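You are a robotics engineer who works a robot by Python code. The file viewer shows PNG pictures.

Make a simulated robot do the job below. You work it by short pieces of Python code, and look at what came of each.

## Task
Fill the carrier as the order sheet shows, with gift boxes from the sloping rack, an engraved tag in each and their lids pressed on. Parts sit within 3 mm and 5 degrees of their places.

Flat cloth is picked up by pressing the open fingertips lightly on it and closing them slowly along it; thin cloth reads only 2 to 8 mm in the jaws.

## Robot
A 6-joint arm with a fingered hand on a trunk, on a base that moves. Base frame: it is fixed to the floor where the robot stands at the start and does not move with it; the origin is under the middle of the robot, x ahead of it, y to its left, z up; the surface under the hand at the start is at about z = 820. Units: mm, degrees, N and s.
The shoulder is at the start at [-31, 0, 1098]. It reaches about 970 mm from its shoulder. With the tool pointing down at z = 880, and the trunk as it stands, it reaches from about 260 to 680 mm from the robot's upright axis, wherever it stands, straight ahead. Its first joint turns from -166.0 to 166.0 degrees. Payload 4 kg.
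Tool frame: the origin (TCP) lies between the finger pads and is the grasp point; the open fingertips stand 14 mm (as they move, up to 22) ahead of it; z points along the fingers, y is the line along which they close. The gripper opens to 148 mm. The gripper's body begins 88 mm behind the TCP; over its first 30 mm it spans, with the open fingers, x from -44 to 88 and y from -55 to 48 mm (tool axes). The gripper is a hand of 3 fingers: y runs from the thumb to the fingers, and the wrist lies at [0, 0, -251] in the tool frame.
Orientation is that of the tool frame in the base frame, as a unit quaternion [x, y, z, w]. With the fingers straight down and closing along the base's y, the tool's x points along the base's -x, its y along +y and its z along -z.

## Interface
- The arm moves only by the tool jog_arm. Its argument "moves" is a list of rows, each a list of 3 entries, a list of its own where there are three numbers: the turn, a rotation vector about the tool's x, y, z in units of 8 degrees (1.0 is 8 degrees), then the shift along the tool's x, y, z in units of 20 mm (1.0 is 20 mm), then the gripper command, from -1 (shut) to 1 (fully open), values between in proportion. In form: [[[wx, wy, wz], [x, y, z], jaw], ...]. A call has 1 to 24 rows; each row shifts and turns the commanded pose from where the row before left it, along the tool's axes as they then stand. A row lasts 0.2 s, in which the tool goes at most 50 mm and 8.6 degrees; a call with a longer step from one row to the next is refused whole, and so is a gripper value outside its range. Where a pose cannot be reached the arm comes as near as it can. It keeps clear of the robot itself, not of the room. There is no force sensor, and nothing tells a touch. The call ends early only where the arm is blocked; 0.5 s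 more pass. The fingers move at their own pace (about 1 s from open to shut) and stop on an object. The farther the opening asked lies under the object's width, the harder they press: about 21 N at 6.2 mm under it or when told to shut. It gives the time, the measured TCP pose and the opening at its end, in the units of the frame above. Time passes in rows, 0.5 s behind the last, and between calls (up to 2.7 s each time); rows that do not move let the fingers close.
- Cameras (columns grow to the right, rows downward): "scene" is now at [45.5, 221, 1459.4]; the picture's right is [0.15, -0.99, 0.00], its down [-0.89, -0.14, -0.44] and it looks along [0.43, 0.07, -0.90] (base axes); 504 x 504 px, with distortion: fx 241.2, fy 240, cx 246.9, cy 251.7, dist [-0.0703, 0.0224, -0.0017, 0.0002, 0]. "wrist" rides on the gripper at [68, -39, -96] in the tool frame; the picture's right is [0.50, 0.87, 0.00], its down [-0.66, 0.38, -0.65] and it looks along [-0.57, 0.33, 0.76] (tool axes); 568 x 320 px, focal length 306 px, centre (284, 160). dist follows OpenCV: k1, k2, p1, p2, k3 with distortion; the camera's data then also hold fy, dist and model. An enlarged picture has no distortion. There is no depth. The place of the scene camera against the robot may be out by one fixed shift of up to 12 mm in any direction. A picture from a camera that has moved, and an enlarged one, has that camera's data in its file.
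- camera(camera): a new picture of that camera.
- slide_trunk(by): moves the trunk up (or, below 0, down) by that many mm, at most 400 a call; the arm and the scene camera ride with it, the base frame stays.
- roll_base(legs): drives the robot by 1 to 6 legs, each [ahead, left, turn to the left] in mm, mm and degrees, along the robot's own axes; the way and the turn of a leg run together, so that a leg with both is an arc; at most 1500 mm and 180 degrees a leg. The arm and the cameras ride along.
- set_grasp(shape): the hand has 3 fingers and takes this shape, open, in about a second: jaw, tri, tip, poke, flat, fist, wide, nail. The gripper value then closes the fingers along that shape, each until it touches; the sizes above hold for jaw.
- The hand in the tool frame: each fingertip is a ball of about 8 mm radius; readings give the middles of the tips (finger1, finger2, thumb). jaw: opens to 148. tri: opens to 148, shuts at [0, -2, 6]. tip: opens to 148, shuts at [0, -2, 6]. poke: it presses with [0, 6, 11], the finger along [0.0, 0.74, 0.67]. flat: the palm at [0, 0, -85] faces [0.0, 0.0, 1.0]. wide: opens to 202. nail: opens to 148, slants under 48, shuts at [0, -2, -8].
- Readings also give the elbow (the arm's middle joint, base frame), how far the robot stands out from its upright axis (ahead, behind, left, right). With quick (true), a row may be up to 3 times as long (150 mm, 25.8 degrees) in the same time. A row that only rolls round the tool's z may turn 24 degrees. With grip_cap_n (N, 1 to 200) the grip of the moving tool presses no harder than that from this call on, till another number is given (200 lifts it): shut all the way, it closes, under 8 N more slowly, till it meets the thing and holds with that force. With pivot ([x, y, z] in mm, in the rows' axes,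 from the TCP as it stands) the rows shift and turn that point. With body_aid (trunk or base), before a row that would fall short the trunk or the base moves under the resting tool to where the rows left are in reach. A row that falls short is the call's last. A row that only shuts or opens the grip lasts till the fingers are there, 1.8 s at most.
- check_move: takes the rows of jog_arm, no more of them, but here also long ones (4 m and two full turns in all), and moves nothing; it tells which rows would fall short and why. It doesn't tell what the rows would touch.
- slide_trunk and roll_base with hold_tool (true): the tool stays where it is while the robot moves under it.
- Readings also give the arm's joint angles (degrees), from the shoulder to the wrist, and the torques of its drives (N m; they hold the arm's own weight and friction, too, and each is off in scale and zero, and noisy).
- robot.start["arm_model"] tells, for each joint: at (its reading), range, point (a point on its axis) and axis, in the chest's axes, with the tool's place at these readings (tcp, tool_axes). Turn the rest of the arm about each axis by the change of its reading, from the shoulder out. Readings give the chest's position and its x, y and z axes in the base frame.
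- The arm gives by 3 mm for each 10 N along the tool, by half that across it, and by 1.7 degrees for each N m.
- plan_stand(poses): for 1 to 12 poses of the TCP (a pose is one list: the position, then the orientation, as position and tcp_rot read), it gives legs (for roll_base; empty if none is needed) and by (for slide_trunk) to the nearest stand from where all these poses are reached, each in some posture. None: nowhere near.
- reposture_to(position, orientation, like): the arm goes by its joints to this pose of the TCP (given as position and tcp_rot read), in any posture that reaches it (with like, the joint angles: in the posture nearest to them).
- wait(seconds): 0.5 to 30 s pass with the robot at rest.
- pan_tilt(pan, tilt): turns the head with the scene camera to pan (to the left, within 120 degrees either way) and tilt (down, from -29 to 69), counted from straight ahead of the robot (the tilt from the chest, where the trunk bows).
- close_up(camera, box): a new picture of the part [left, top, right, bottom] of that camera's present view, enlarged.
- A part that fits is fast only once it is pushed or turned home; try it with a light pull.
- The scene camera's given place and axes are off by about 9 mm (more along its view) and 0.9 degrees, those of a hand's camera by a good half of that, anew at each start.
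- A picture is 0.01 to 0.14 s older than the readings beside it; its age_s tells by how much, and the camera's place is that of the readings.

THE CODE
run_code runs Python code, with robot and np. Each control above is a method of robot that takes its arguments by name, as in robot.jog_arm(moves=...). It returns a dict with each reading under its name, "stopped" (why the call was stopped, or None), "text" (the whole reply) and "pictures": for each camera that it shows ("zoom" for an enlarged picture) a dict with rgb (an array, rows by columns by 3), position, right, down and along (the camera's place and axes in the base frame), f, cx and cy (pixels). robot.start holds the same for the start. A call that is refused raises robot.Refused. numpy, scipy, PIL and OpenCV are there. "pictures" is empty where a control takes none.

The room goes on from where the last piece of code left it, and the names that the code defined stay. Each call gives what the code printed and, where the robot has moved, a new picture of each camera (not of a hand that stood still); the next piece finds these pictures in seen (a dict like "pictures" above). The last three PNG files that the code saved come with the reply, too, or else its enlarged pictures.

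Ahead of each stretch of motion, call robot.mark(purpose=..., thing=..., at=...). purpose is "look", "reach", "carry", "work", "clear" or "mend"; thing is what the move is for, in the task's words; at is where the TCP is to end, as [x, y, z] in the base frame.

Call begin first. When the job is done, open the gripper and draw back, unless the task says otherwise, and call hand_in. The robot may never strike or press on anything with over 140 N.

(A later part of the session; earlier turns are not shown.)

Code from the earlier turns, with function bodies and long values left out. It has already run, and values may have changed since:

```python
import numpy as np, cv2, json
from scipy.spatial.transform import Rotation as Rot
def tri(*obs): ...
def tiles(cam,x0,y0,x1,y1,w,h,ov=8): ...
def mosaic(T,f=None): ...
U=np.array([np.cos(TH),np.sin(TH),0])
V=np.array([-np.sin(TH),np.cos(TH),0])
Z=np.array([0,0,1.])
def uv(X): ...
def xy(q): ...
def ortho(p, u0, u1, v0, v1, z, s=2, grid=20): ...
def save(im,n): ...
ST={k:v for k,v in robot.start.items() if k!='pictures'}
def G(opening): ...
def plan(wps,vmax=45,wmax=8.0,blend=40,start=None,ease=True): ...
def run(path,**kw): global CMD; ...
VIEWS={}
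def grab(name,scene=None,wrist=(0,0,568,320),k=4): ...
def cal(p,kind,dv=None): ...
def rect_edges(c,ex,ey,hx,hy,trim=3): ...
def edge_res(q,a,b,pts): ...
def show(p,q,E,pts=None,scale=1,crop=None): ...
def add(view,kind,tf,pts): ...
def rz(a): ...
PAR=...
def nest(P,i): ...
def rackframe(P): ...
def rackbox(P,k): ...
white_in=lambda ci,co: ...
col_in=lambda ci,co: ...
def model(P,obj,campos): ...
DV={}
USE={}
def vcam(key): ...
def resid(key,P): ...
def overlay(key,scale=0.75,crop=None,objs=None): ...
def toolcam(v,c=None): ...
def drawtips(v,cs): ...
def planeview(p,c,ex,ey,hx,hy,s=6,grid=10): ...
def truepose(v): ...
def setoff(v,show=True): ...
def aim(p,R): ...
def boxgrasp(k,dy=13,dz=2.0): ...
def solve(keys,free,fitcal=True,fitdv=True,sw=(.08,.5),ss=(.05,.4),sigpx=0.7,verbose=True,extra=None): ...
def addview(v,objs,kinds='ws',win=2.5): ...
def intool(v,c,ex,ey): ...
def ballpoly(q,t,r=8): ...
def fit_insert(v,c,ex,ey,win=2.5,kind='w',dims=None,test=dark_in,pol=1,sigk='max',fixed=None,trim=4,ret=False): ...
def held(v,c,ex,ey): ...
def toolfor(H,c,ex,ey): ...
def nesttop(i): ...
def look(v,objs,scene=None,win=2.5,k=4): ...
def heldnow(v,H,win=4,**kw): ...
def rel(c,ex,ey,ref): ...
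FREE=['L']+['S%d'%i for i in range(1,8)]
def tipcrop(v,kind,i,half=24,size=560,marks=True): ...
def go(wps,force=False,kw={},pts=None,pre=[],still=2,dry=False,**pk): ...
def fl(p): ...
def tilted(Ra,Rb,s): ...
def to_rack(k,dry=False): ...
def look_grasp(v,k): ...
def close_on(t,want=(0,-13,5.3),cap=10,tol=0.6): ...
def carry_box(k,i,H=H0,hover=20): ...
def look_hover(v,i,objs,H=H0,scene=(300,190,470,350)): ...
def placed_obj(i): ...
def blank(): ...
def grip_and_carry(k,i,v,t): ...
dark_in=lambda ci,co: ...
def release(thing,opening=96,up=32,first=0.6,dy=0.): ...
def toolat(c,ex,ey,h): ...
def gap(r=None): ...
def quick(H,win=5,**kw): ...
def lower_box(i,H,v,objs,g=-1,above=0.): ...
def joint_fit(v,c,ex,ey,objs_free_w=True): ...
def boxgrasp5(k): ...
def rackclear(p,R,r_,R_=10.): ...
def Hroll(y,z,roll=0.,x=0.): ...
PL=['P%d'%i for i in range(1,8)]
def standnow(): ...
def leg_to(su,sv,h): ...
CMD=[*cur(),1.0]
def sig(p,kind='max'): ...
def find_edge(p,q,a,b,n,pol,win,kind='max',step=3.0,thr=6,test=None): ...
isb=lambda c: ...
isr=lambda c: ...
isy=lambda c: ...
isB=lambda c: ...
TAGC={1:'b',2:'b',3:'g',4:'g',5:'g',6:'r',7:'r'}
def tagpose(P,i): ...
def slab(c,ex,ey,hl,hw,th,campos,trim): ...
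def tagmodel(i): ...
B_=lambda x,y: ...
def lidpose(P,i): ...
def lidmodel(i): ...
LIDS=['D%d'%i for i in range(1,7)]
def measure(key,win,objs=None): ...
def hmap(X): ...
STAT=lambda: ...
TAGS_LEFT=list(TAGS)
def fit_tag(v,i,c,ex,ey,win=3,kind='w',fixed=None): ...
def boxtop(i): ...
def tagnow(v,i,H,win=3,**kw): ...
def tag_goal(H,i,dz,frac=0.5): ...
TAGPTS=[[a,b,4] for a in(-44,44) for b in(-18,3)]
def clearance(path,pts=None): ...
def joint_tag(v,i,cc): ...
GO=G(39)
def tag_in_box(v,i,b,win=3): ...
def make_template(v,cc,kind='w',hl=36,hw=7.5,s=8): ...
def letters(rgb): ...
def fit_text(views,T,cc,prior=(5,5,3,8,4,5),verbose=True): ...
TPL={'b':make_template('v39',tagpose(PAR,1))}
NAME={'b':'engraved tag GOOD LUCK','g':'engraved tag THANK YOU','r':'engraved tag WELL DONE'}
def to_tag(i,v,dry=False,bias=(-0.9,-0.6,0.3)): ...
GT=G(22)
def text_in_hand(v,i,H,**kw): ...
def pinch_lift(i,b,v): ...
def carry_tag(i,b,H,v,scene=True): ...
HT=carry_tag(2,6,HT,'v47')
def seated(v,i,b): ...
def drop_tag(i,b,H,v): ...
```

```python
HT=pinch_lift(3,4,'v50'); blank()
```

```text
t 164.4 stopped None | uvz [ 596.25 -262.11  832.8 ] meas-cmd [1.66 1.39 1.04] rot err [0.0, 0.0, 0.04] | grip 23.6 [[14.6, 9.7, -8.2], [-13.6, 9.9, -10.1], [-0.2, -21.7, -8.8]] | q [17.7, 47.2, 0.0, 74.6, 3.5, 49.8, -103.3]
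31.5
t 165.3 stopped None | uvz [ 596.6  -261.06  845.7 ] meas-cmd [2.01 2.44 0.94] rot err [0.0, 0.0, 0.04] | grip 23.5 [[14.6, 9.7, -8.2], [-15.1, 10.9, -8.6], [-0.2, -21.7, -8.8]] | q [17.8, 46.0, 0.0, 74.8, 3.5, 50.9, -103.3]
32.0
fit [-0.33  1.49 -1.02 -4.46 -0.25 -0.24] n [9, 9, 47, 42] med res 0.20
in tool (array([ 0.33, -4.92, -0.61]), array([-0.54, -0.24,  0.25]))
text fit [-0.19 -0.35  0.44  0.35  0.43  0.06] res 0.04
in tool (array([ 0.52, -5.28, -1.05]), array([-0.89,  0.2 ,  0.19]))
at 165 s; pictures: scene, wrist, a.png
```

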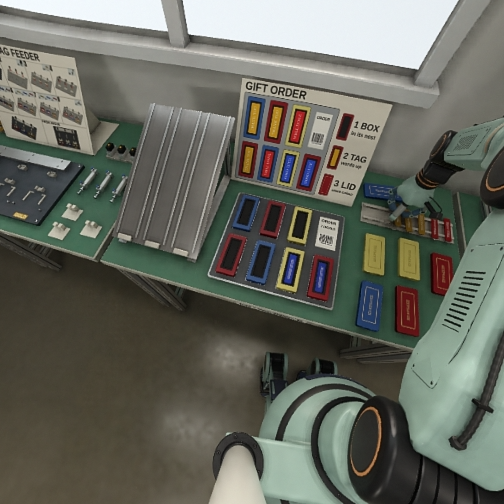

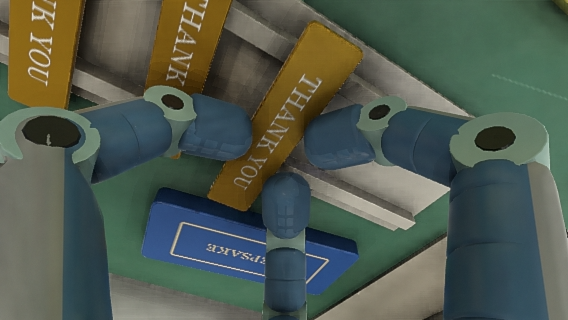

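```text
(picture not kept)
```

```python
HT=carry_tag(3,4,HT,'v51'); blank()
```

```text
rows 18 clear [12, 22, 29, 30, 31, 32, 21, 22, 23, 24, 25, 26, 28, 29, 25, 18, 10, 5]
t 169.4 stopped None | uvz [319.68 205.71 857.1 ] meas-cmd [2.01 0.88 1.14] rot err [0.09, 0.14, 0.45] | grip 21.0 [[16.1, 8.6, -8.4], [-15.9, 10.1, -7.8], [0.2, -18.8, -8.1]] | q [-40.4, 31.5, 0.0, 106.9, -10.4, 35.5, -33.9]
28.15

('v51', 'w') 23 rms 0.44 med 0.36 [-0.02 -0.1  -0.06 -0.5   0.77 -0.7 ]
true-cmd [2.12 1.1  0.  ] [0.04 0.12 0.38]
text fit [-0.7   0.51  1.23  3.11  1.96  3.37] res 0.72
in tool (array([ 1.22, -4.78, -2.28]), array([-4.02,  2.12, -3.19]))
tag - box (array([ 0.65,  0.81, 14.64]), array([3.6 , 2.07, 3.75]))
at 169 s; pictures: scene, wrist, a.png
```

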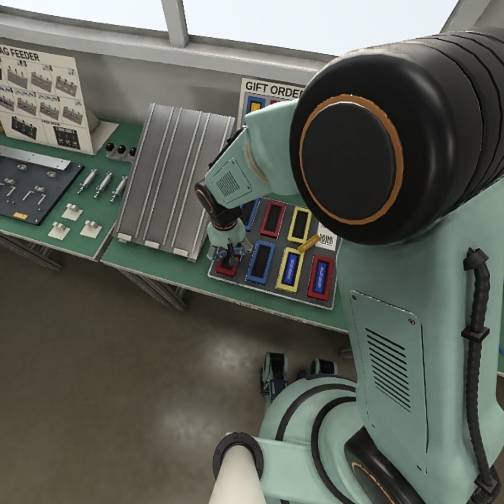

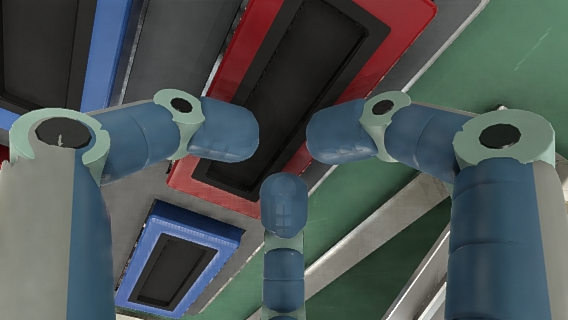

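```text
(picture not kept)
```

```python
VIEWS['v51']['s']=mosaic(tiles('scene',262,200,346,284,84,84,12)); k=('v51','s'); USE[k]=PL+['L']; DV[k]=DV[('v44','s')].copy(); measure(k,2); solve([k],[],fitcal=False)
save(cv2.resize(VIEWS['v51']['s']['rgb'],None,fx=2,fy=2,interpolation=cv2.INTER_CUBIC),'a.png')
save(ortho(vcam(k),340,500,-110,80,840,6,10),'b.png')
```

```text
('v51', 's') 50 rms 0.11 med 0.09 [-0.01 -0.01 -0.01  0.01 -0.03  0.11]
at 169 s; pictures: a.png, b.png
```

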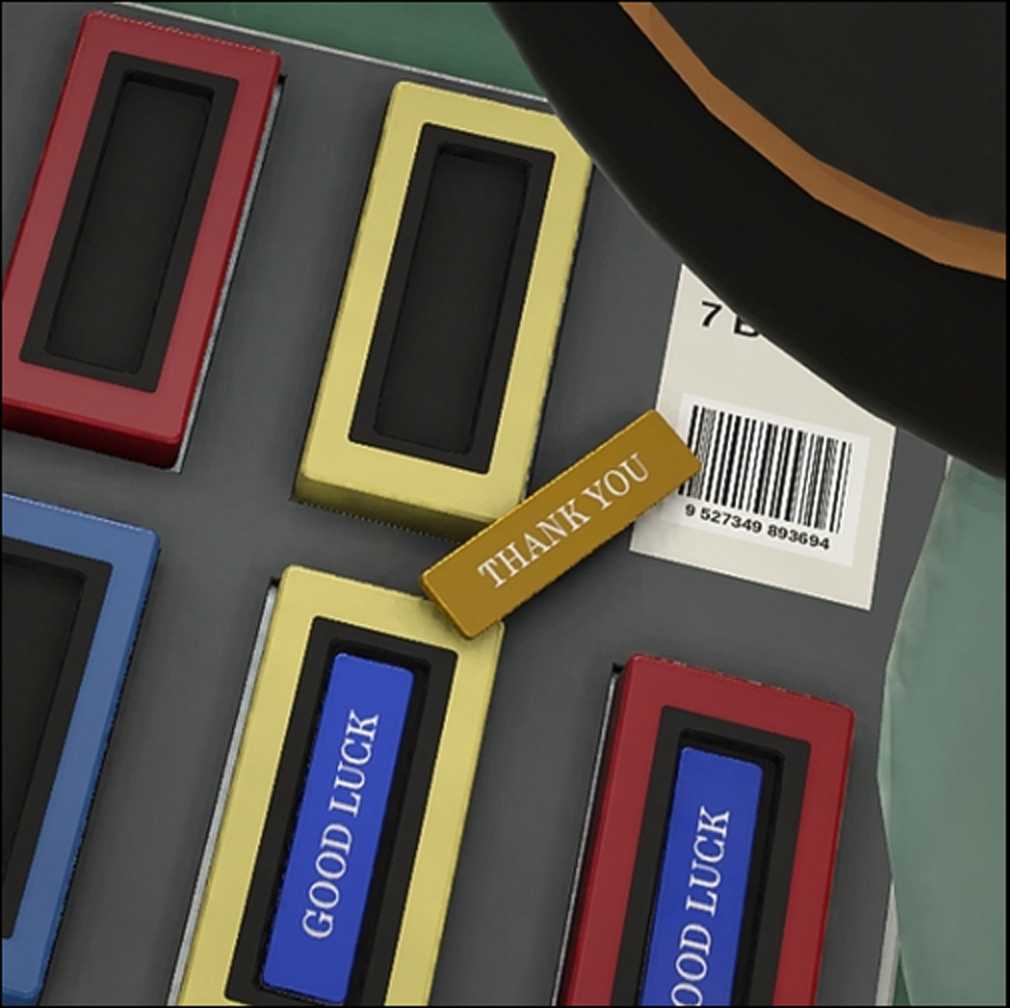

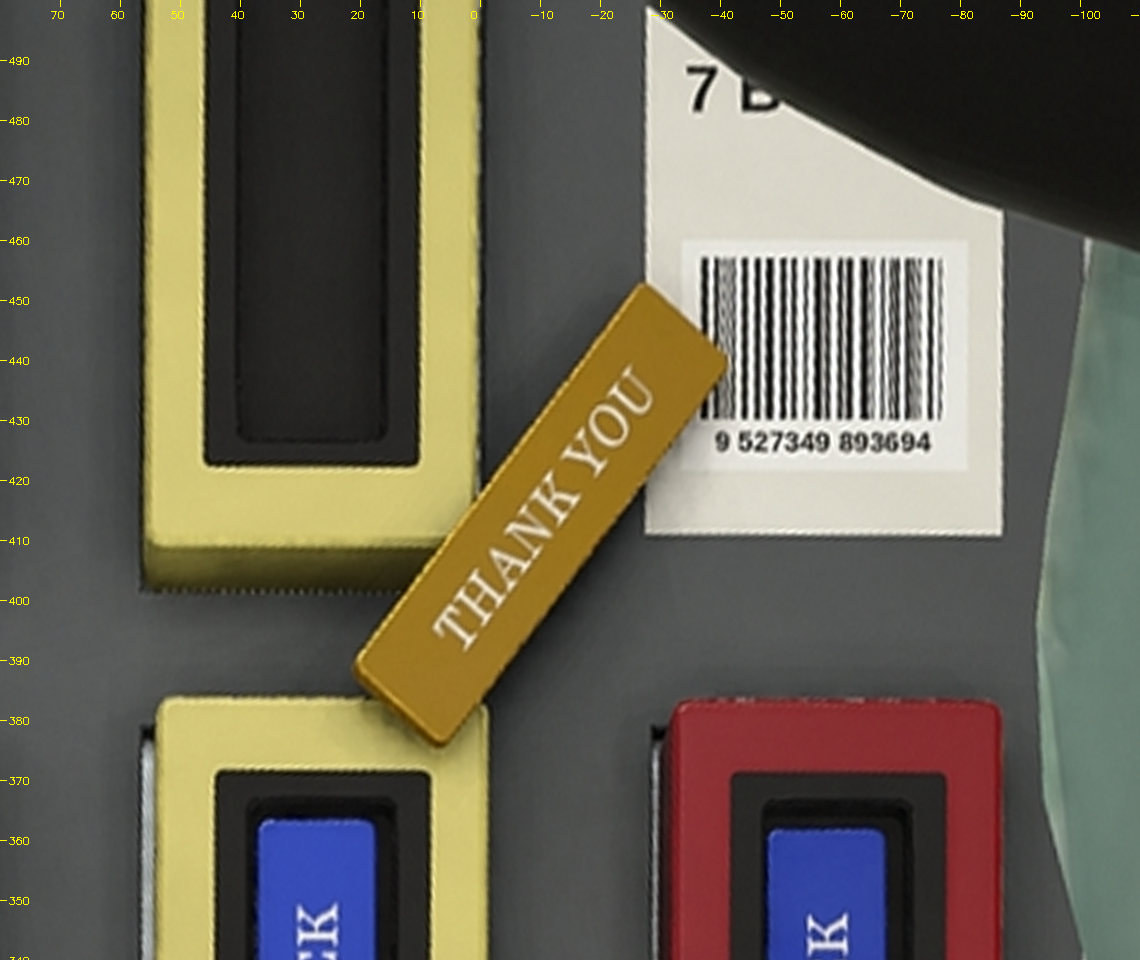

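```python
c0=xy([413,-9.5,843]); R0_=rz(-38)@np.stack([U,V,Z],1)@Rot.from_rotvec(np.radians([10,7,0])).as_matrix()
cc=fit_tag('v51',3,c0,R0_[:,0],R0_[:,1],win=4,kind='s',fixed=[10,10,3,8,4,10])
def corners(cc,hl=44,hw=10,dz=-2.2):
    n=np.cross(cc[1],cc[2]); return uv(np.array([cc[0]+a*cc[1]+b*cc[2]+dz*n for a in(hl,-hl) for b in(hw,-hw)]))
print(corners(cc)); cc=fit_text([('v51','s')],TPL['g'],cc,prior=(3,3,1,3,2,3)); print(corners(cc))
LT=cc
p,R=toolat(*LT,(0,-5.5,-2.2)); n=-R[:,2]; print(uv(p),uv(n))
robot.mark(purpose='mend',thing='engraved tag THANK YOU',at=fl(p))
p0,R0,_=CMD
path=go([(p0+20*Z-25*V+10*U,tilted(R0,R,.1),GO,30),(p+42*n,R,GO,36),(p+17*n,R,GO,14)],blend=22,still=3,dry=True)
r=run(path)
look('v52',PL+FREE+LIDS)
cc=fit_tag('v52',3,*LT,win=4,fixed=[10,10,3,8,4,10]); LT=fit_text([('v52','w')],TPL['g'],cc); print(corners(LT),intool('v52',*LT))
save(cv2.resize(VIEWS['v52']['w']['rgb'],None,fx=.5,fy=.5),'a.png')
```

```text
fit [-13.83  -2.43  20.87  -1.47   4.46   2.72] n [9, 1, 37, 49] med res 0.45
[[441.83 -23.01 855.75]
 [430.31 -39.06 852.64]
 [370.13  25.22 872.4 ]
 [358.61   9.17 869.29]]
text fit [ 4.95  0.28 -6.07  1.6  -0.91 -0.41] res 0.12
[[445.61 -24.56 849.86]
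 [433.95 -40.4  846.23]
 [374.2   24.5  865.27]
 [362.53   8.66 861.64]]
[407.28  -3.6  856.75] [ 0.04 -0.25  0.97]
rows 10 clear [16, 27, 30, 32, 35, 38, 40, 36, 24, 18]
t 172.1 stopped None | uvz [410.15  -7.97 873.  ] meas-cmd [ 2.23 -0.14 -0.2 ] rot err [-0.18, 0.19, 0.49] | grip 37.8 [[23.2, 14.4, -8.2], [-24.2, 13.6, -7.8], [0.0, -28.2, -8.1]] | q [-3.7, 23.5, 0.0, 117.1, 26.1, 33.0, -66.2]

('v52', 'w') 43 rms 0.54 med 0.35 [-0.1   0.    0.03  0.21 -0.67 -0.14]
true-cmd [ 0.69  1.38 -0.52] [-0.09  0.22  0.45]
fit [ -1.28  -1.22  -0.46 -19.46  -1.09   0.11] n [3, 2, 37, 33] med res 0.24
text fit [-1.03 -4.05  4.96  1.93  3.76  2.09] res 0.23
[[441.08 -25.91 849.9 ]
 [430.76 -42.89 852.15]
 [369.01  20.54 869.72]
 [358.68   3.56 871.96]] (array([  2.32, -10.24,   8.48]), array([17.27,  2.85, -1.17]))
at 172 s; pictures: scene, wrist, a.png
```

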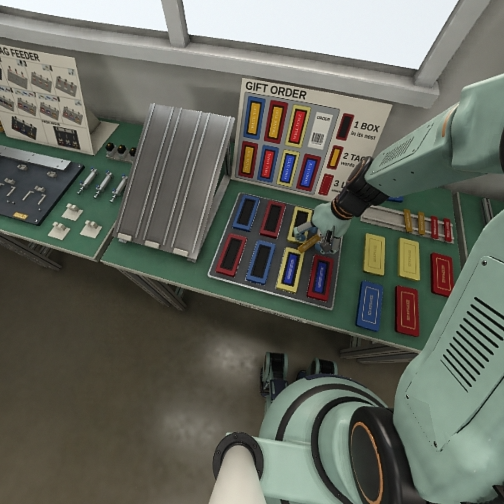

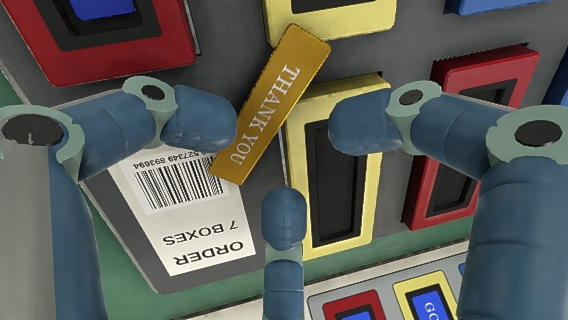

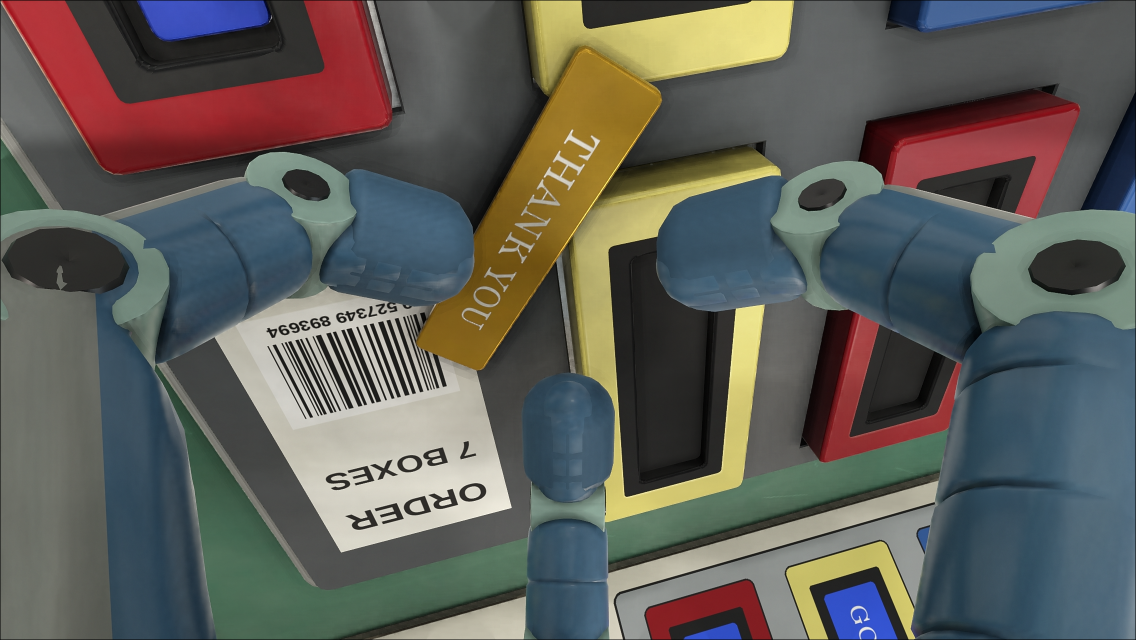

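```python
qw,qs=vcam(('v52','w')),vcam(('v51','s')); Xs=[]
for a,b in [((483,373),(654,407)),((413,344),(704,467)),((665,93),(416,581)),((582,43),(470,642))]:
    X,e=tri((qw,a[0]*2,a[1]*2),(qs,b[0]/2,b[1]/2)); Xs.append(X); print(uv(X),e)
Xs=np.array(Xs); ex=(Xs[0]+Xs[1]-Xs[2]-Xs[3]); ex/=np.linalg.norm(ex); ey=Xs[0]-Xs[1]+Xs[2]-Xs[3]; ey-=ex*(ey@ex); ey/=np.linalg.norm(ey)
cc=(Xs.mean(0),ex,ey); print(corners(cc))
for vs in ([('v52','w')],[('v52','w'),('v51','s')]):
    c2=fit_text(vs,TPL['g'],cc,prior=(2,2,2,5,2,2)); print(corners(c2),intool('v52',*c2))
LT=fit_text([('v52','w')],TPL['g'],cc,prior=(2,2,2,5,2,2))
save(show(VIEWS['v52']['w'],qw,rect_edges(*LT,44,10,0),scale=1,crop=(700,0,1500,800)),'a.png')
```

```text
[451.35 -26.72 843.16] [0.1, 0.1]
[443.68 -43.35 833.56] [0.0, 0.0]
[382.34  22.69 850.29] [0.3, 0.3]
[370.99   6.87 847.7 ] [0.2, 0.2]
[[453.77 -26.97 839.19]
 [442.2  -42.16 833.27]
 [382.32  23.27 849.92]
 [370.75   8.08 843.99]]
text fit [ 0.54  0.1   0.05 -7.1   1.3  -0.1 ] res 0.04
[[454.1  -26.87 836.97]
 [442.42 -42.72 833.43]
 [382.69  22.95 849.66]
 [371.     7.11 846.12]] (array([-10.55,  -5.99,  26.92]), array([-0.03, -2.03,  0.45]))
text fit [ 0.38  0.06  0.39 -7.06  1.55 -0.07] res 0.06
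[[453.93 -26.83 837.14]
 [442.26 -42.68 833.58]
 [382.47  22.85 850.18]
 [370.8    7.   846.63]] (array([-10.37,  -6.07,  26.59]), array([-0.06, -1.78,  0.4 ]))
text fit [ 0.54  0.1   0.05 -7.1   1.3  -0.1 ] res 0.04
at 172 s; pictures: a.png
```

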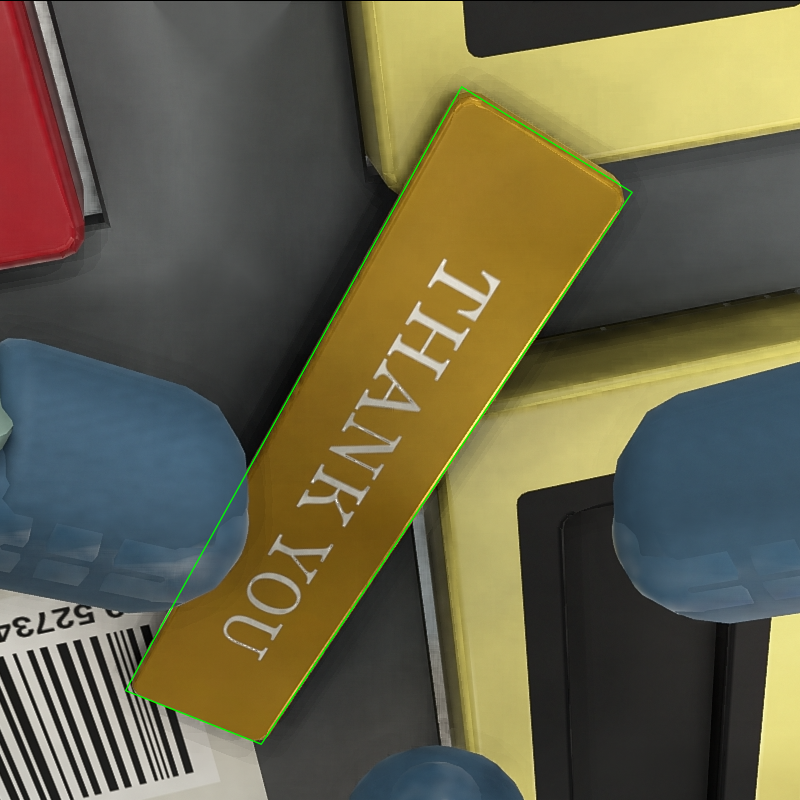

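```python
def boxdist(X):
    d=X[2]-PAR['cz']
    for b in (3,6,7):
        c,ex,ey=boxtop(b); r_=X-c; d=min(d,np.linalg.norm([max(abs(r_@ex)-63,0),max(abs(r_@ey)-27,0),max(r_[2],0)]))
    return round(float(d)-9,1)
for zz in(-1.6,-2.3):
    p,R=toolat(*LT,(0,-5.5,zz))
    print(zz,[[boxdist(p+R@np.array(t_)) for t_ in([.866*r_,.5*r_,-8],[-.866*r_,.5*r_,-8],[0,-r_,-8],[0,-r_-14,-20],[.866*(r_+14),.5*(r_+14),-20],[-.866*(r_+14),.5*(r_+14),-20])] for r_ in(27.5,22,18)])
p,R=aim(*toolat(*LT,(0,-5.5,-2.0))); n=-R[:,2]
r=go([(p+10*n,R,GO,10),(p,R,GO,5)],blend=2,ease=False,still=3)
look('v53',PL+FREE+LIDS)
c2=fit_text([('v53','w')],TPL['g'],LT,prior=(2,2,2,5,2,2)); print(corners(c2),intool('v53',*c2),ST['joint torques'])
save(cv2.resize(VIEWS['v53']['w']['rgb'][0:1000,500:1800],None,fx=.6,fy=.6),'a.png')
```

```text
-1.6 [[4.5, 4.0, 3.9, 6.4, 20.2, 14.3], [3.0, 3.7, 4.9, 9.3, 18.4, 14.1], [2.1, 3.5, 5.6, 11.5, 17.2, 14.0]]
-2.3 [[3.9, 3.6, 3.3, 5.9, 19.5, 13.7], [2.3, 3.2, 4.2, 8.9, 17.8, 13.5], [1.4, 3.0, 4.9, 11.1, 16.6, 13.4]]
rows 5 clear [10, 2, -3, -7, -11]
t 173.8 stopped None | uvz [417.3  -5.5 843.7] meas-cmd [2.21 1.45 0.47] rot err [0.15, 0.23, -0.03] | grip 37.8 [[23.2, 14.4, -8.2], [-24.2, 13.6, -7.8], [0.0, -28.2, -8.1]] | q [-4.4, 27.2, 0.0, 117.0, 27.9, 27.7, -67.1]

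('v53', 'w') 28 rms 2.36 med 0.27 [-0.05  0.13  0.07  1.24 -1.3  -0.2 ]
true-cmd [ 1.    2.46 -0.11] [0.15 0.19 0.07]
text fit [ 0.04  0.08  0.16  0.25  0.05 -0.01] res 0.03
[[454.19 -26.87 837.14]
 [442.5  -42.69 833.52]
 [382.78  22.95 849.91]
 [371.1    7.13 846.29]] (array([-0.49, -6.51, -2.03]), array([ 0.02, -0.  , -0.34])) [0.17, -17.73, -0.04, -3.65, 0.2, 0.08, 0.05]
at 174 s; pictures: scene, wrist, a.png
```

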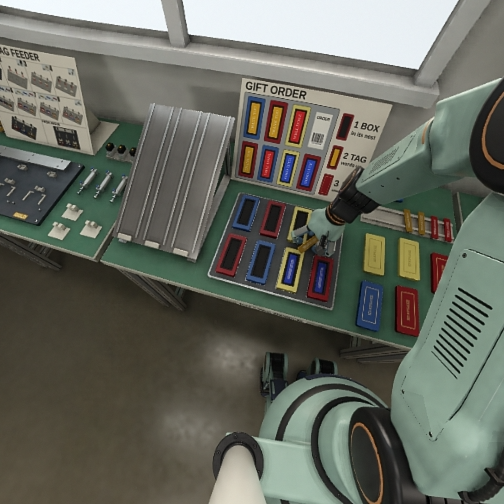

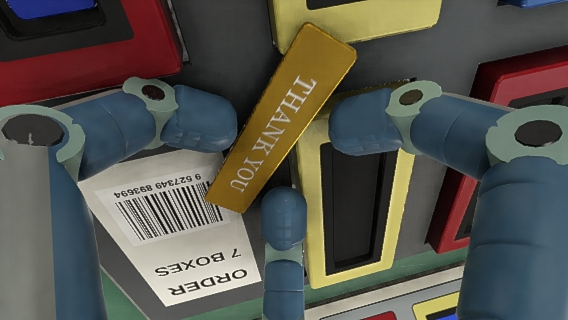

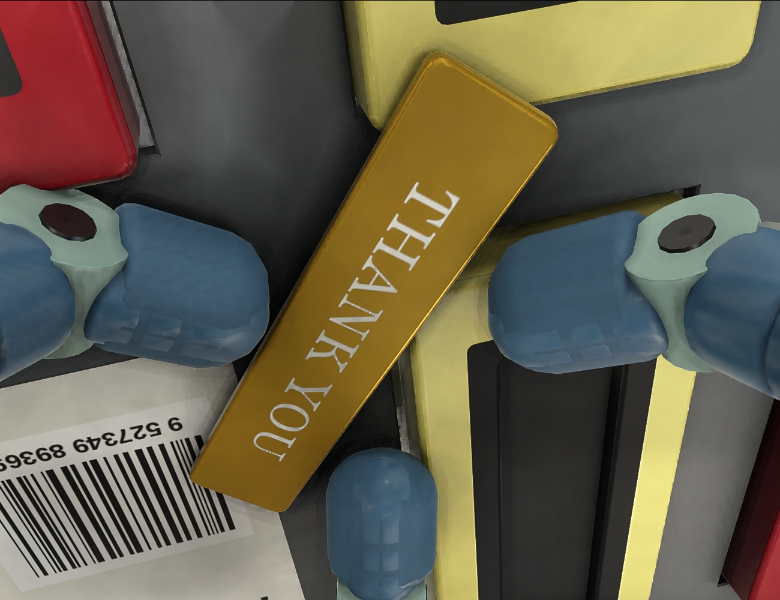

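```python
p0,R0,g0=CMD; p1=p0+R0@np.array([0,-0.9,1.3]); GT=-1
r=run([(p1,R0,g0)]+[(p1,R0,-1)]*3,grip_cap_n=4); print(gap())
robot.mark(purpose='carry',thing=NAME['g'],at=fl(boxtop(4)[0]+7*V))
r=run([(p1+5*Z,R0,-1),(p1+13*Z,R0,-1),(p1+13*Z,R0,-1)]); print(gap())
v='v54'; grab(v,k=3); DV[(v,'w')]=np.zeros(6)
cc=tagnow(v,3,Hroll(-6.5,-3,0),win=4); cc=text_in_hand(v,3,held(v,*cc)); HT=held(v,*cc)
save(cv2.resize(VIEWS[v]['w']['rgb'][0:750,375:1350],None,fx=.8,fy=.8),'a.png')
```

```text
t 175.5 stopped None | uvz [416.6   -5.69 842.8 ] meas-cmd [2.06 1.67 1.  ] rot err [0.15, 0.23, -0.03] | grip 16.4 [[9.6, 5.9, -7.6], [-8.1, 6.0, -7.5], [-0.1, -26.0, -6.2]] | q [-4.4, 27.2, 0.0, 117.1, 28.0, 27.5, -67.3]
31.95
t 176.6 stopped None | uvz [416.38  -5.41 854.2 ] meas-cmd [ 1.84  1.96 -0.6 ] rot err [0.15, 0.23, -0.03] | grip 11.7 [[6.8, 5.5, -7.8], [-5.5, 5.1, -7.4], [0.2, -24.6, -7.7]] | q [-4.3, 25.6, 0.0, 117.3, 26.8, 28.8, -65.9]
29.900000000000002
fit [-0.58 -2.83 -0.75  1.72  2.31  0.91] n [4, 1, 31, 35] med res 0.21
in tool (array([ 0.58, -9.33, -2.25]), array([-1.72,  2.31, -0.91]))
text fit [ 0.55 -0.04 -1.75  6.27 -1.2  -0.32] res 0.06
in tool (array([ 0.1 , -9.31, -0.47]), array([-7.99,  1.16, -0.45]))
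at 177 s; pictures: scene, wrist, a.png
```

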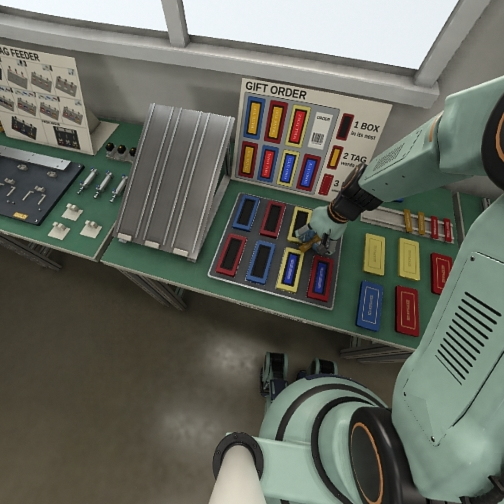

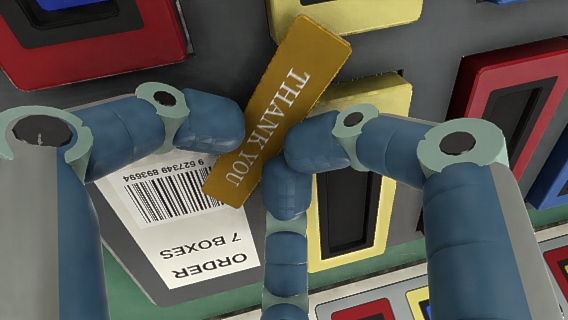

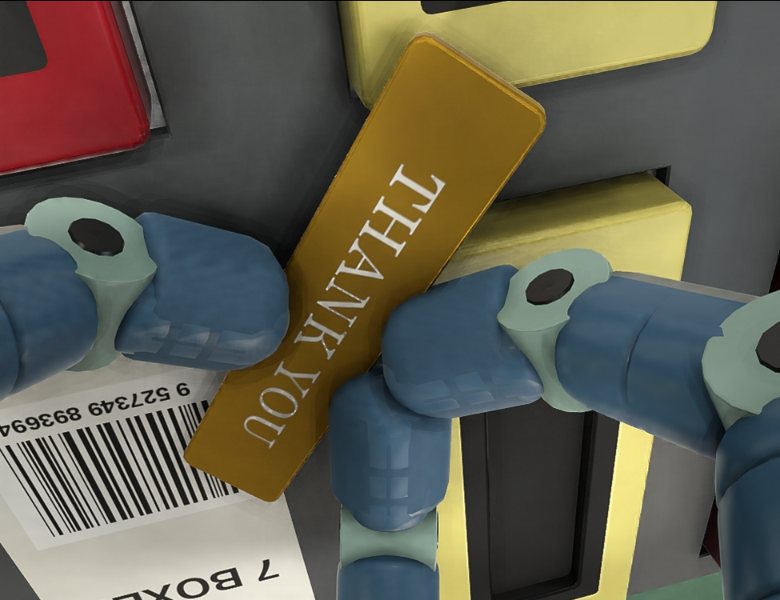

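```python
p,R=tag_goal(HT,4,2.6); p0,R0,_=CMD; p=p-xy([1.2,0.9,0])
path=go([(p0+14*Z+12*V-5*U,tilted(R0,R,.15),GT,12),(p+26*Z-25*V+10*U,R,GT,24),(p+11*Z,R,GT,12)],blend=15,pts=TAGPTS,dry=True,wmax=5)
r=run(path); print(gap())
look('v55',PL+FREE+LIDS); cc=text_in_hand('v55',3,HT); print('tag - box',rel(*cc,boxtop(4))); HT=held('v55',*cc); blank()
```

```text
rows 14 clear [0, 8, 12, 14, 15, 17, 18, 19, 20, 20, 17, 12, 7, 5]
t 179.8 stopped None | uvz [317.46 209.19 856.5 ] meas-cmd [0.48 0.47 0.37] rot err [-0.05, -0.18, -0.06] | grip 11.8 [[6.8, 5.5, -7.8], [-5.5, 5.1, -7.4], [0.2, -24.6, -7.7]] | q [-42.5, 32.7, 0.0, 104.8, -15.1, 39.3, -27.2]
29.900000000000002

('v55', 'w') 21 rms 0.43 med 0.19 [ 0.04 -0.09  0.03  0.25  0.72  0.31]
true-cmd [1.2  0.91 0.66] [ 0.02 -0.11 -0.07]
text fit [-0.03  0.06 -0.07  0.36  0.12 -0.18] res 0.15
in tool (array([ 0.13, -9.24, -0.41]), array([-8.34,  1.3 , -0.28]))
tag - box (array([-0.05,  0.07, 14.19]), array([ 4.37,  0.  , -0.2 ]))
at 180 s; pictures: scene, wrist, a.png
```

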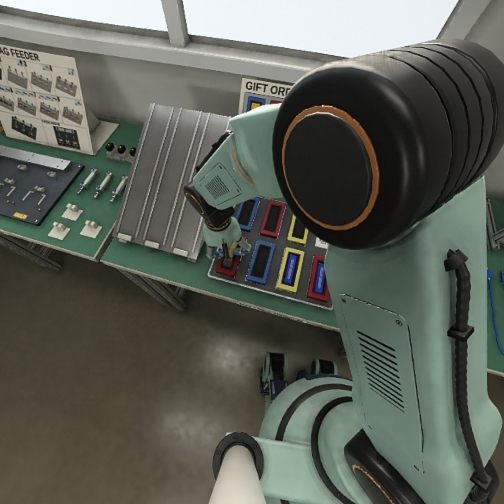

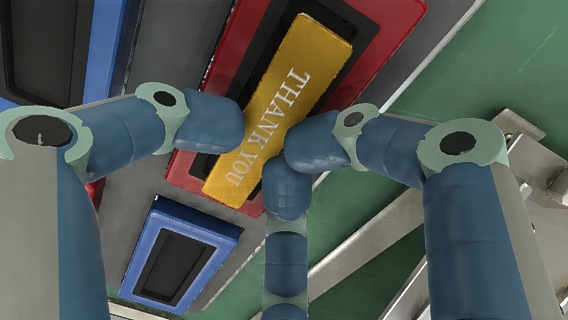

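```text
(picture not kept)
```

```python
GE=G(20)
def lower_even(i,b,H,v):
    Hp=(np.array([H[0][0],-6.3,H[0][2]]),H[1])
    p,R=aim(*tag_goal(Hp,b,2.6,frac=0.3)); p0,R0,g0=CMD
    path=plan([(p+3.5*Z,R,g0,5)],ease=False)+[(p+1.5*Z,R,G(15)),(p+0.5*Z,R,GE),(p,R,GE),(p,R,GE),(p,R,GE)]
    run(path); print(gap())
    look(v,PL+FREE+LIDS); cc=tagnow(v,i,Hp,win=4); cc=text_in_hand(v,i,held(v,*cc)); e=rel(*cc,boxtop(b)); print('tag - box',e,ST['joint torques']); return e
e=lower_even(3,4,HT,'v56')
save(cv2.resize(VIEWS['v56']['w']['rgb'][0:1000,500:1800],None,fx=.6,fy=.6),'a.png')
```

```text
t 181.6 stopped None | uvz [316.89 208.11 845.8 ] meas-cmd [-0.05  2.39  0.9 ] rot err [0.12, -0.06, 0.15] | grip 23.4 [[16.6, 11.0, -8.8], [-17.6, 11.4, -7.8], [-0.3, -18.5, -7.2]] | q [-41.7, 33.2, 0.0, 106.4, -14.6, 35.6, -28.6]
29.7

('v56', 'w') 23 rms 0.30 med 0.26 [-0.02 -0.03 -0.09  0.19  0.93  0.06]
true-cmd [ 1.23  1.17 -0.03] [ 0.06 -0.14  0.17]
fit [-0.98  3.36  1.01  0.44 -0.78  0.02] n [9, 0, 35, 40] med res 0.99
in tool (array([ 1.1 , -3.12, -1.92]), array([-8.78,  0.52, -0.23]))
text fit [ 0.98 -0.05 -0.82 -0.39  0.41 -0.14] res 0.18
in tool (array([ 0.13, -3.04, -1.09]), array([-8.38,  0.94, -0.12]))
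tag - box (array([0.06, 3.55, 2.45]), array([ 5.92, -0.39,  0.16])) [-1.69, -18.53, -0.12, -4.39, -0.08, 0.0, 0.1]
at 182 s; pictures: scene, wrist, a.png
```

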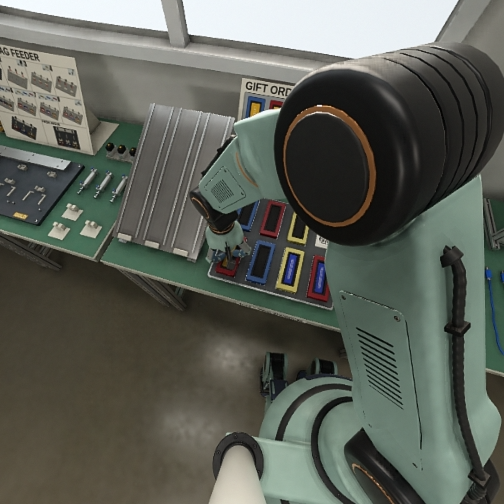

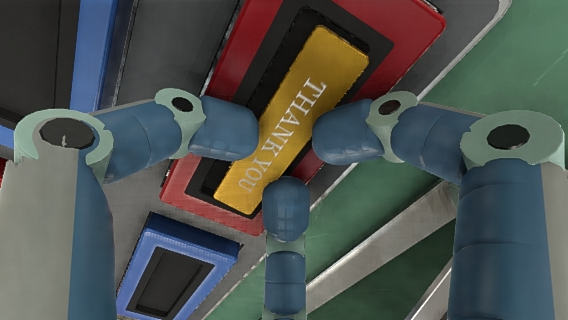

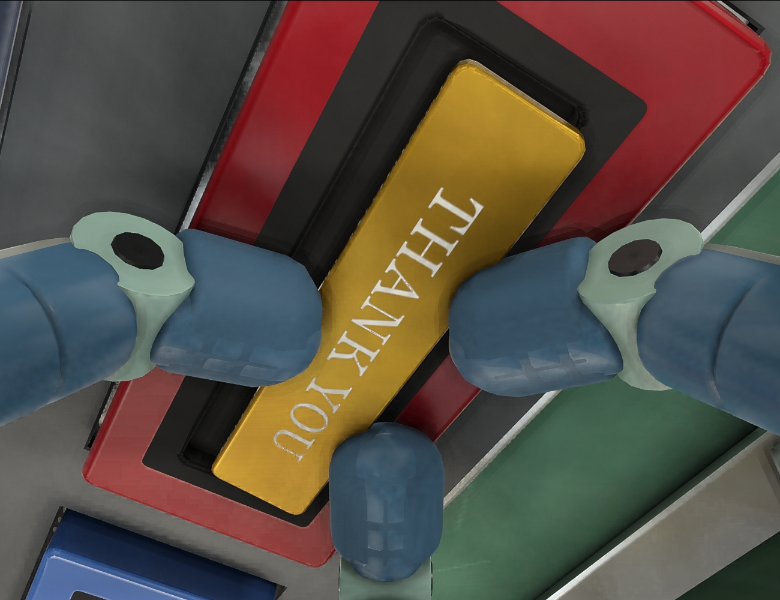

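```python
def centre(i,b,e,v,dz=2.4,bias=-0.2):
    H=held(LASTV[0],*LASTV[1]); p0,R0,g0=CMD; p1=p0-xy([e[0][0],e[0][1]-bias,max(-0.5,min(1.0,e[0][2]-dz))])
    run([(p0+(p1-p0)*.6,R0,g0)]+[(p1,R0,g0)]*3)
    look(v,PL+FREE+LIDS); cc=text_in_hand(v,i,H); e=rel(*cc,boxtop(b)); print('tag - box',e,ST['joint torques']); return e
def let_go(i,b,v):
    p1,R0,_=CMD
    robot.mark(purpose='clear',thing=NAME[TAGC[i]],at=fl(p1+25*Z))
    run([(p1+0.2*Z,R0,G(30)),(p1+0.7*Z,R0,GO),(p1+2*Z,R0,GO),(p1+10*Z,R0,GO),(p1+25*Z,R0,GO)])
    look(v,PL+FREE+LIDS); e=seated(v,i,b)
    save(cv2.resize(VIEWS[v]['w']['rgb'][0:1000,500:1800],None,fx=.5,fy=.5),'a.png'); return e
LASTV=['v56',text_in_hand('v56',3,Hroll(-3.04,-1.1,-8.4))]
e=centre(3,4,e,'v57')
if np.abs(e[0][:2]).max()<0.8: let_go(3,4,'v58')
```

```text
text fit [-0.12  0.   -0.02 -0.02  0.93  0.05] res 0.18
in tool (array([ 0.12, -3.04, -1.08]), array([-8.38,  0.93, -0.12]))
t 182.5 stopped None | uvz [317.78 203.18 845.  ] meas-cmd [0.89 1.2  0.15] rot err [0.12, -0.06, 0.15] | grip 22.8 [[15.6, 10.8, -8.8], [-15.9, 10.8, -8.4], [-0.3, -18.5, -7.2]] | q [-41.4, 32.9, 0.0, 107.0, -14.7, 35.3, -28.7]

('v57', 'w') 22 rms 0.43 med 0.34 [ 0.   -0.1  -0.02  0.26 -0.03  0.86]
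true-cmd [1.17 1.05 0.02] [ 0.03 -0.1   0.16]
text fit [ 0.04 -0.03  0.41  2.25 -0.36 -0.2 ] res 0.20
in tool (array([ 0.08, -3.12, -1.48]), array([-10.63,   0.59,   0.12]))
tag - box (array([ 0.02, -0.4 ,  2.84]), array([ 8.14, -0.71, -0.06])) [-1.69, -18.34, -0.04, -4.33, 0.04, 0.12, 0.08]
t 184.8 stopped None | uvz [315.79 201.63 869.6 ] meas-cmd [-1.1  -0.35 -0.25] rot err [0.11, -0.17, 0.15] | grip 39.9 [[23.8, 13.7, -7.7], [-23.9, 13.1, -8.2], [-0.9, -28.2, -8.2]] | q [-41.7, 29.9, 0.0, 107.2, -13.8, 38.0, -29.5]

('v58', 'w') 30 rms 0.49 med 0.35 [-0.02 -0.05  0.05 -0.71  0.2   0.21]
true-cmd [-0.23  0.41 -0.12] [ 0.17 -0.18  0.17]
fit [ 0.18 -1.27  0.35  0.17  0.09 -0.09] n [9, 9, 55, 55] med res 0.17
text fit [-0.32 -0.37 -0.11 -0.19  0.06 -0.14] res 0.16
tag in box 4 (array([-0.15, -1.64, -1.76]), array([-0.01,  0.15, -0.23]))
at 185 s; pictures: scene, wrist, a.png
```

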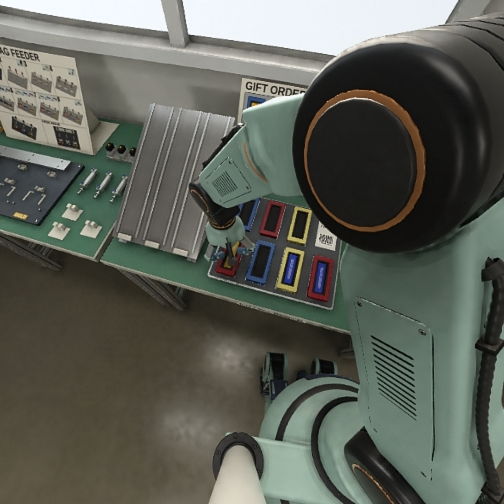

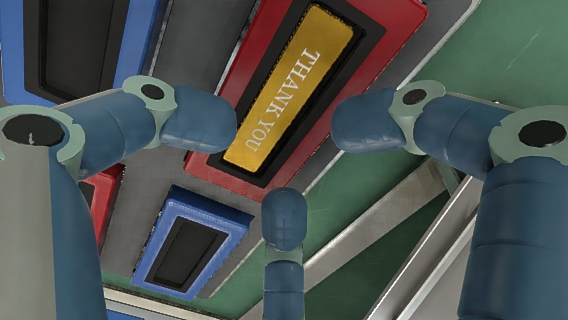

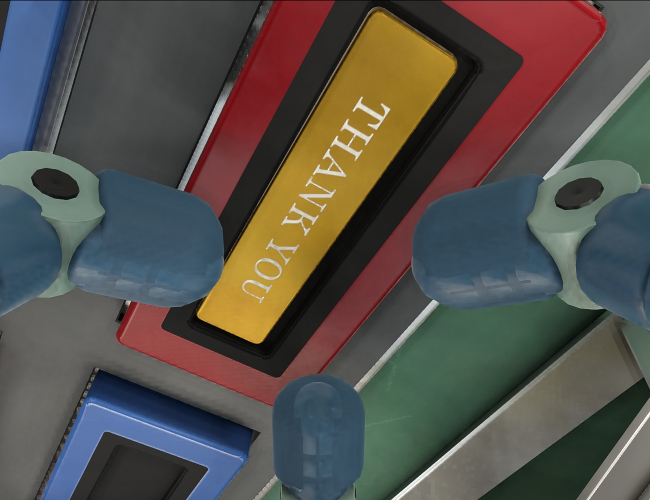

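```python
t=to_tag(4,'v59',bias=(-1.3,-0.5,0.1))
save(cv2.resize(VIEWS['v59']['w']['rgb'][0:1000,500:1800],None,fx=.5,fy=.5),'a.png')
```

```text
rows 18 clear [25, 32, 32, 32, 31, 31, 31, 31, 30, 42, 42, 42, 39, 28, 14, 2, -2, -4]
t 189.2 stopped None | uvz [ 594.03 -301.73  831.8 ] meas-cmd [2.36 1.71 0.24] rot err [0.13, 0.1, 0.06] | grip 40.1 [[23.8, 13.7, -7.7], [-23.9, 13.1, -8.2], [-0.9, -28.2, -8.2]] | q [21.4, 48.3, 0.0, 72.8, 4.4, 50.7, -111.5]

('v59', 'w') 27 rms 1.91 med 0.59 [-0.07  0.01 -0.   -1.56 -1.28  1.45]
true-cmd [ 2.14  0.58 -0.56] [0.23 0.03 0.04]
tag in tool (array([ 0.85, -5.5 , -1.68]), array([ 0.23, -0.01,  0.04])) [1.45, -23.36, -0.02, -5.36, 0.0, 0.07, 0.07]
at 189 s; pictures: scene, wrist, a.png
```

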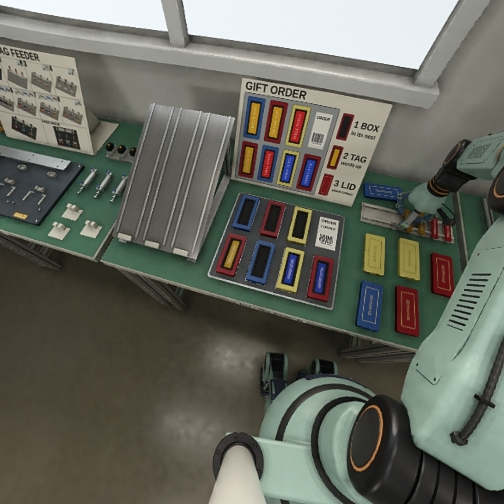

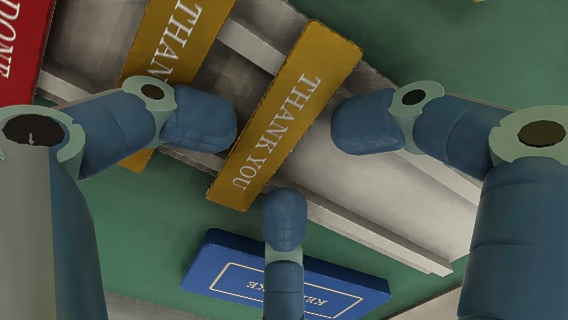

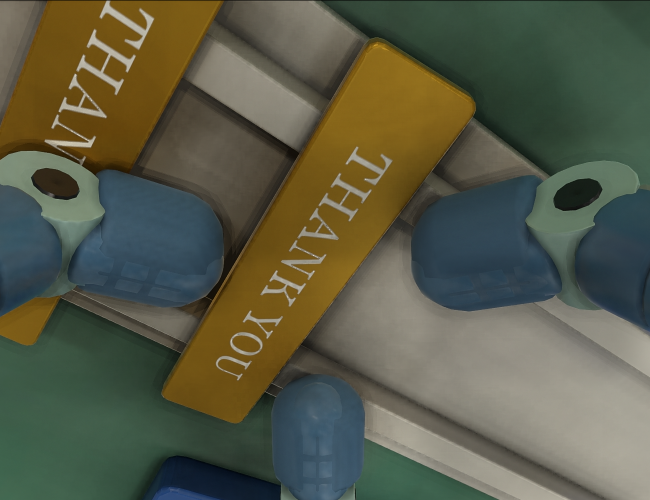

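```python
def pinch_lift(i,b,v,sink=0.7):
    p0,R0,g0=CMD; p1=p0-sink*Z
    r=run([(p1,R0,g0)]+[(p1,R0,-1)]*3,grip_cap_n=4.5); print(gap())
    robot.mark(purpose='carry',thing=NAME[TAGC[i]],at=fl(boxtop(b)[0]+4*V))
    r=run([(p1+5*Z,R0,-1),(p1+13*Z,R0,-1)]); print(gap())
    grab(v,k=3); DV[(v,'w')]=np.zeros(6); f=np.array(r['fingertips'])
    cc=tagnow(v,i,Hroll(f[2,1]+15.4,-1.0,-7),win=3,fixed=[10,10,1,3,2,10]); cc=text_in_hand(v,i,held(v,*cc))
    save(cv2.resize(VIEWS[v]['w']['rgb'][0:750,375:1350],None,fx=.6,fy=.6),'a.png'); return held(v,*cc)
HT=pinch_lift(4,1,'v60')
```

```text
t 191.1 stopped None | uvz [ 593.96 -301.6   831.7 ] meas-cmd [2.3  1.84 0.84] rot err [0.01, 0.11, 0.06] | grip 21.1 [[8.4, 6.0, -7.3], [-18.3, 10.8, -8.0], [0.2, -24.6, -8.3]] | q [21.4, 48.4, 0.0, 72.8, 4.3, 50.7, -111.4]
33.0
t 191.9 stopped None | uvz [ 593.96 -301.6   845.3 ] meas-cmd [2.3  1.84 1.44] rot err [0.01, 0.11, 0.06] | grip 18.1 [[4.4, 6.3, -8.3], [-14.4, 7.9, -9.9], [-0.3, -23.0, -6.9]] | q [21.5, 47.2, 0.0, 73.0, 4.3, 51.7, -111.4]
30.1
fit [ 2.23 -0.03  1.59  6.13 -3.62  0.01] n [7, 9, 44, 42] med res 0.30
in tool (array([-2.23, -7.82, -2.57]), array([-13.13,  -3.62,   0.21]))
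text fit [ 0.02 -0.24 -0.87  0.38 -0.84 -0.11] res 0.14
in tool (array([-2.3 , -7.85, -1.67]), array([-13.52,  -4.44,   0.4 ]))
at 192 s; pictures: scene, wrist, a.png
```

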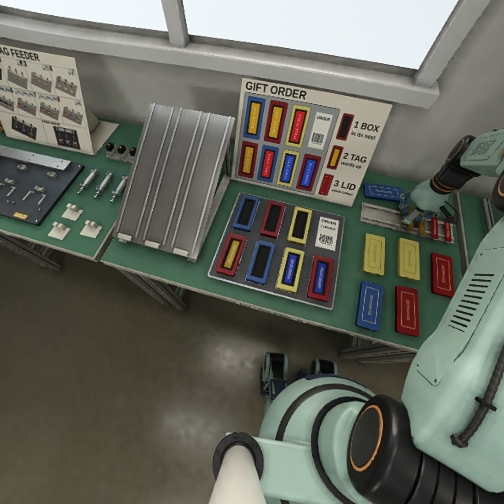

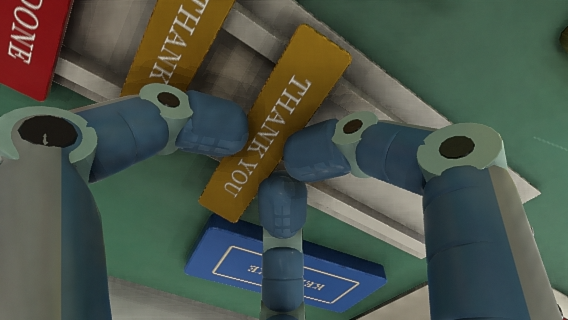

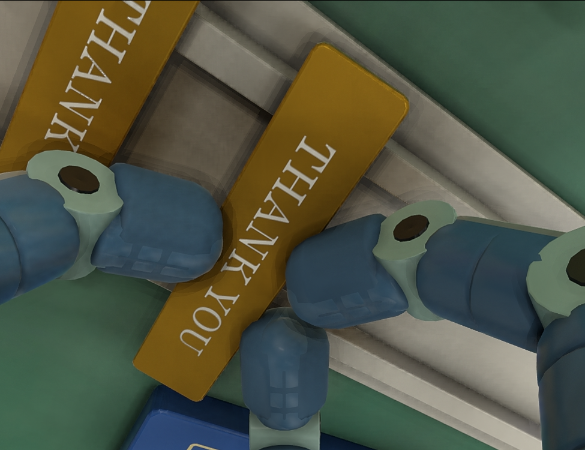

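```python
def carry_tag(i,b,H,v):
    Hp=Hroll(-3.6,-1.1,-9)
    p,R=tag_goal(Hp,b,2.6,frac=0.5); p0,R0,_=CMD; q0,q=uv(p0),uv(p); p=p-xy([1.0,0.9,0])
    wps=[(p0+20*Z-22*U,R0,-1,16)]
    if q[0]>400: wps.append((xy([505,min(-150,q0[1]+110),878]),tilted(R0,R,.3),-1,38))
    f=np.clip(40/np.linalg.norm((q-q0)[:2]),0,.4); bb=p+(wps[-1][0]-p)*f; bb[2]=874
    wps+=[(bb,R,-1,38),(p+10*Z,R,-1,16)]
    path=go(wps,blend=28,pts=TAGPTS,dry=True,still=0)
    path+=[(p+8*Z,R,G(17)),(p+7*Z,R,GE),(p+7*Z,R,GE),(p+7*Z,R,GE)]
    run(path); print(gap())
    if 'T%d'%i in TAGS_LEFT: TAGS_LEFT.remove('T%d'%i)
    look(v,PL+FREE+LIDS); f=np.array(ST['fingertips'])
    cc=tagnow(v,i,(np.array([H[0][0]*.5,f[2,1]+15.4,-1.2]),Hp[1]),win=3,fixed=[10,10,1,3,2,10]); cc=text_in_hand(v,i,held(v,*cc)); print('tag - box',rel(*cc,boxtop(b)))
    save(cv2.resize(VIEWS[v]['w']['rgb'][0:1000,500:1800],None,fx=.5,fy=.5),'a.png'); return held(v,*cc)
HT=carry_tag(4,1,HT,'v61')
```

```text
rows 19 clear [10, 19, 27, 31, 35, 38, 39, 28, 26, 26, 25, 25, 25, 24, 24, 21, 15, 8, 4]
t 196.9 stopped None | uvz [470.17 203.81 852.6 ] meas-cmd [0.6  1.41 0.74] rot err [-0.0, 0.17, 0.17] | grip 21.3 [[17.3, 11.0, -7.6], [-15.1, 10.7, -8.4], [0.1, -19.6, -7.5]] | q [-30.8, 45.5, 0.0, 76.3, -9.8, 53.9, -46.4]
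30.450000000000003

('v61', 'w') 18 rms 0.45 med 0.40 [-0.08  0.02 -0.03 -0.16  0.88  0.46]
true-cmd [1.36 1.65 0.19] [0.1  0.19 0.18]
fit [-1.66  0.43  1.41  6.2  -1.88  0.06] n [9, 9, 42, 42] med res 0.69
in tool (array([ 0.51, -4.  , -2.66]), array([-15.2 ,  -1.88,   0.09]))
text fit [ 0.57 -0.15 -2.06 -0.17 -1.85 -0.16] res 0.23
in tool (array([-0.13, -3.6 , -0.65]), array([-15.04,  -3.71,   0.5 ]))
tag - box (array([0.51, 0.71, 9.33]), array([10.64, -3.51, -0.19]))
at 197 s; pictures: scene, wrist, a.png
```

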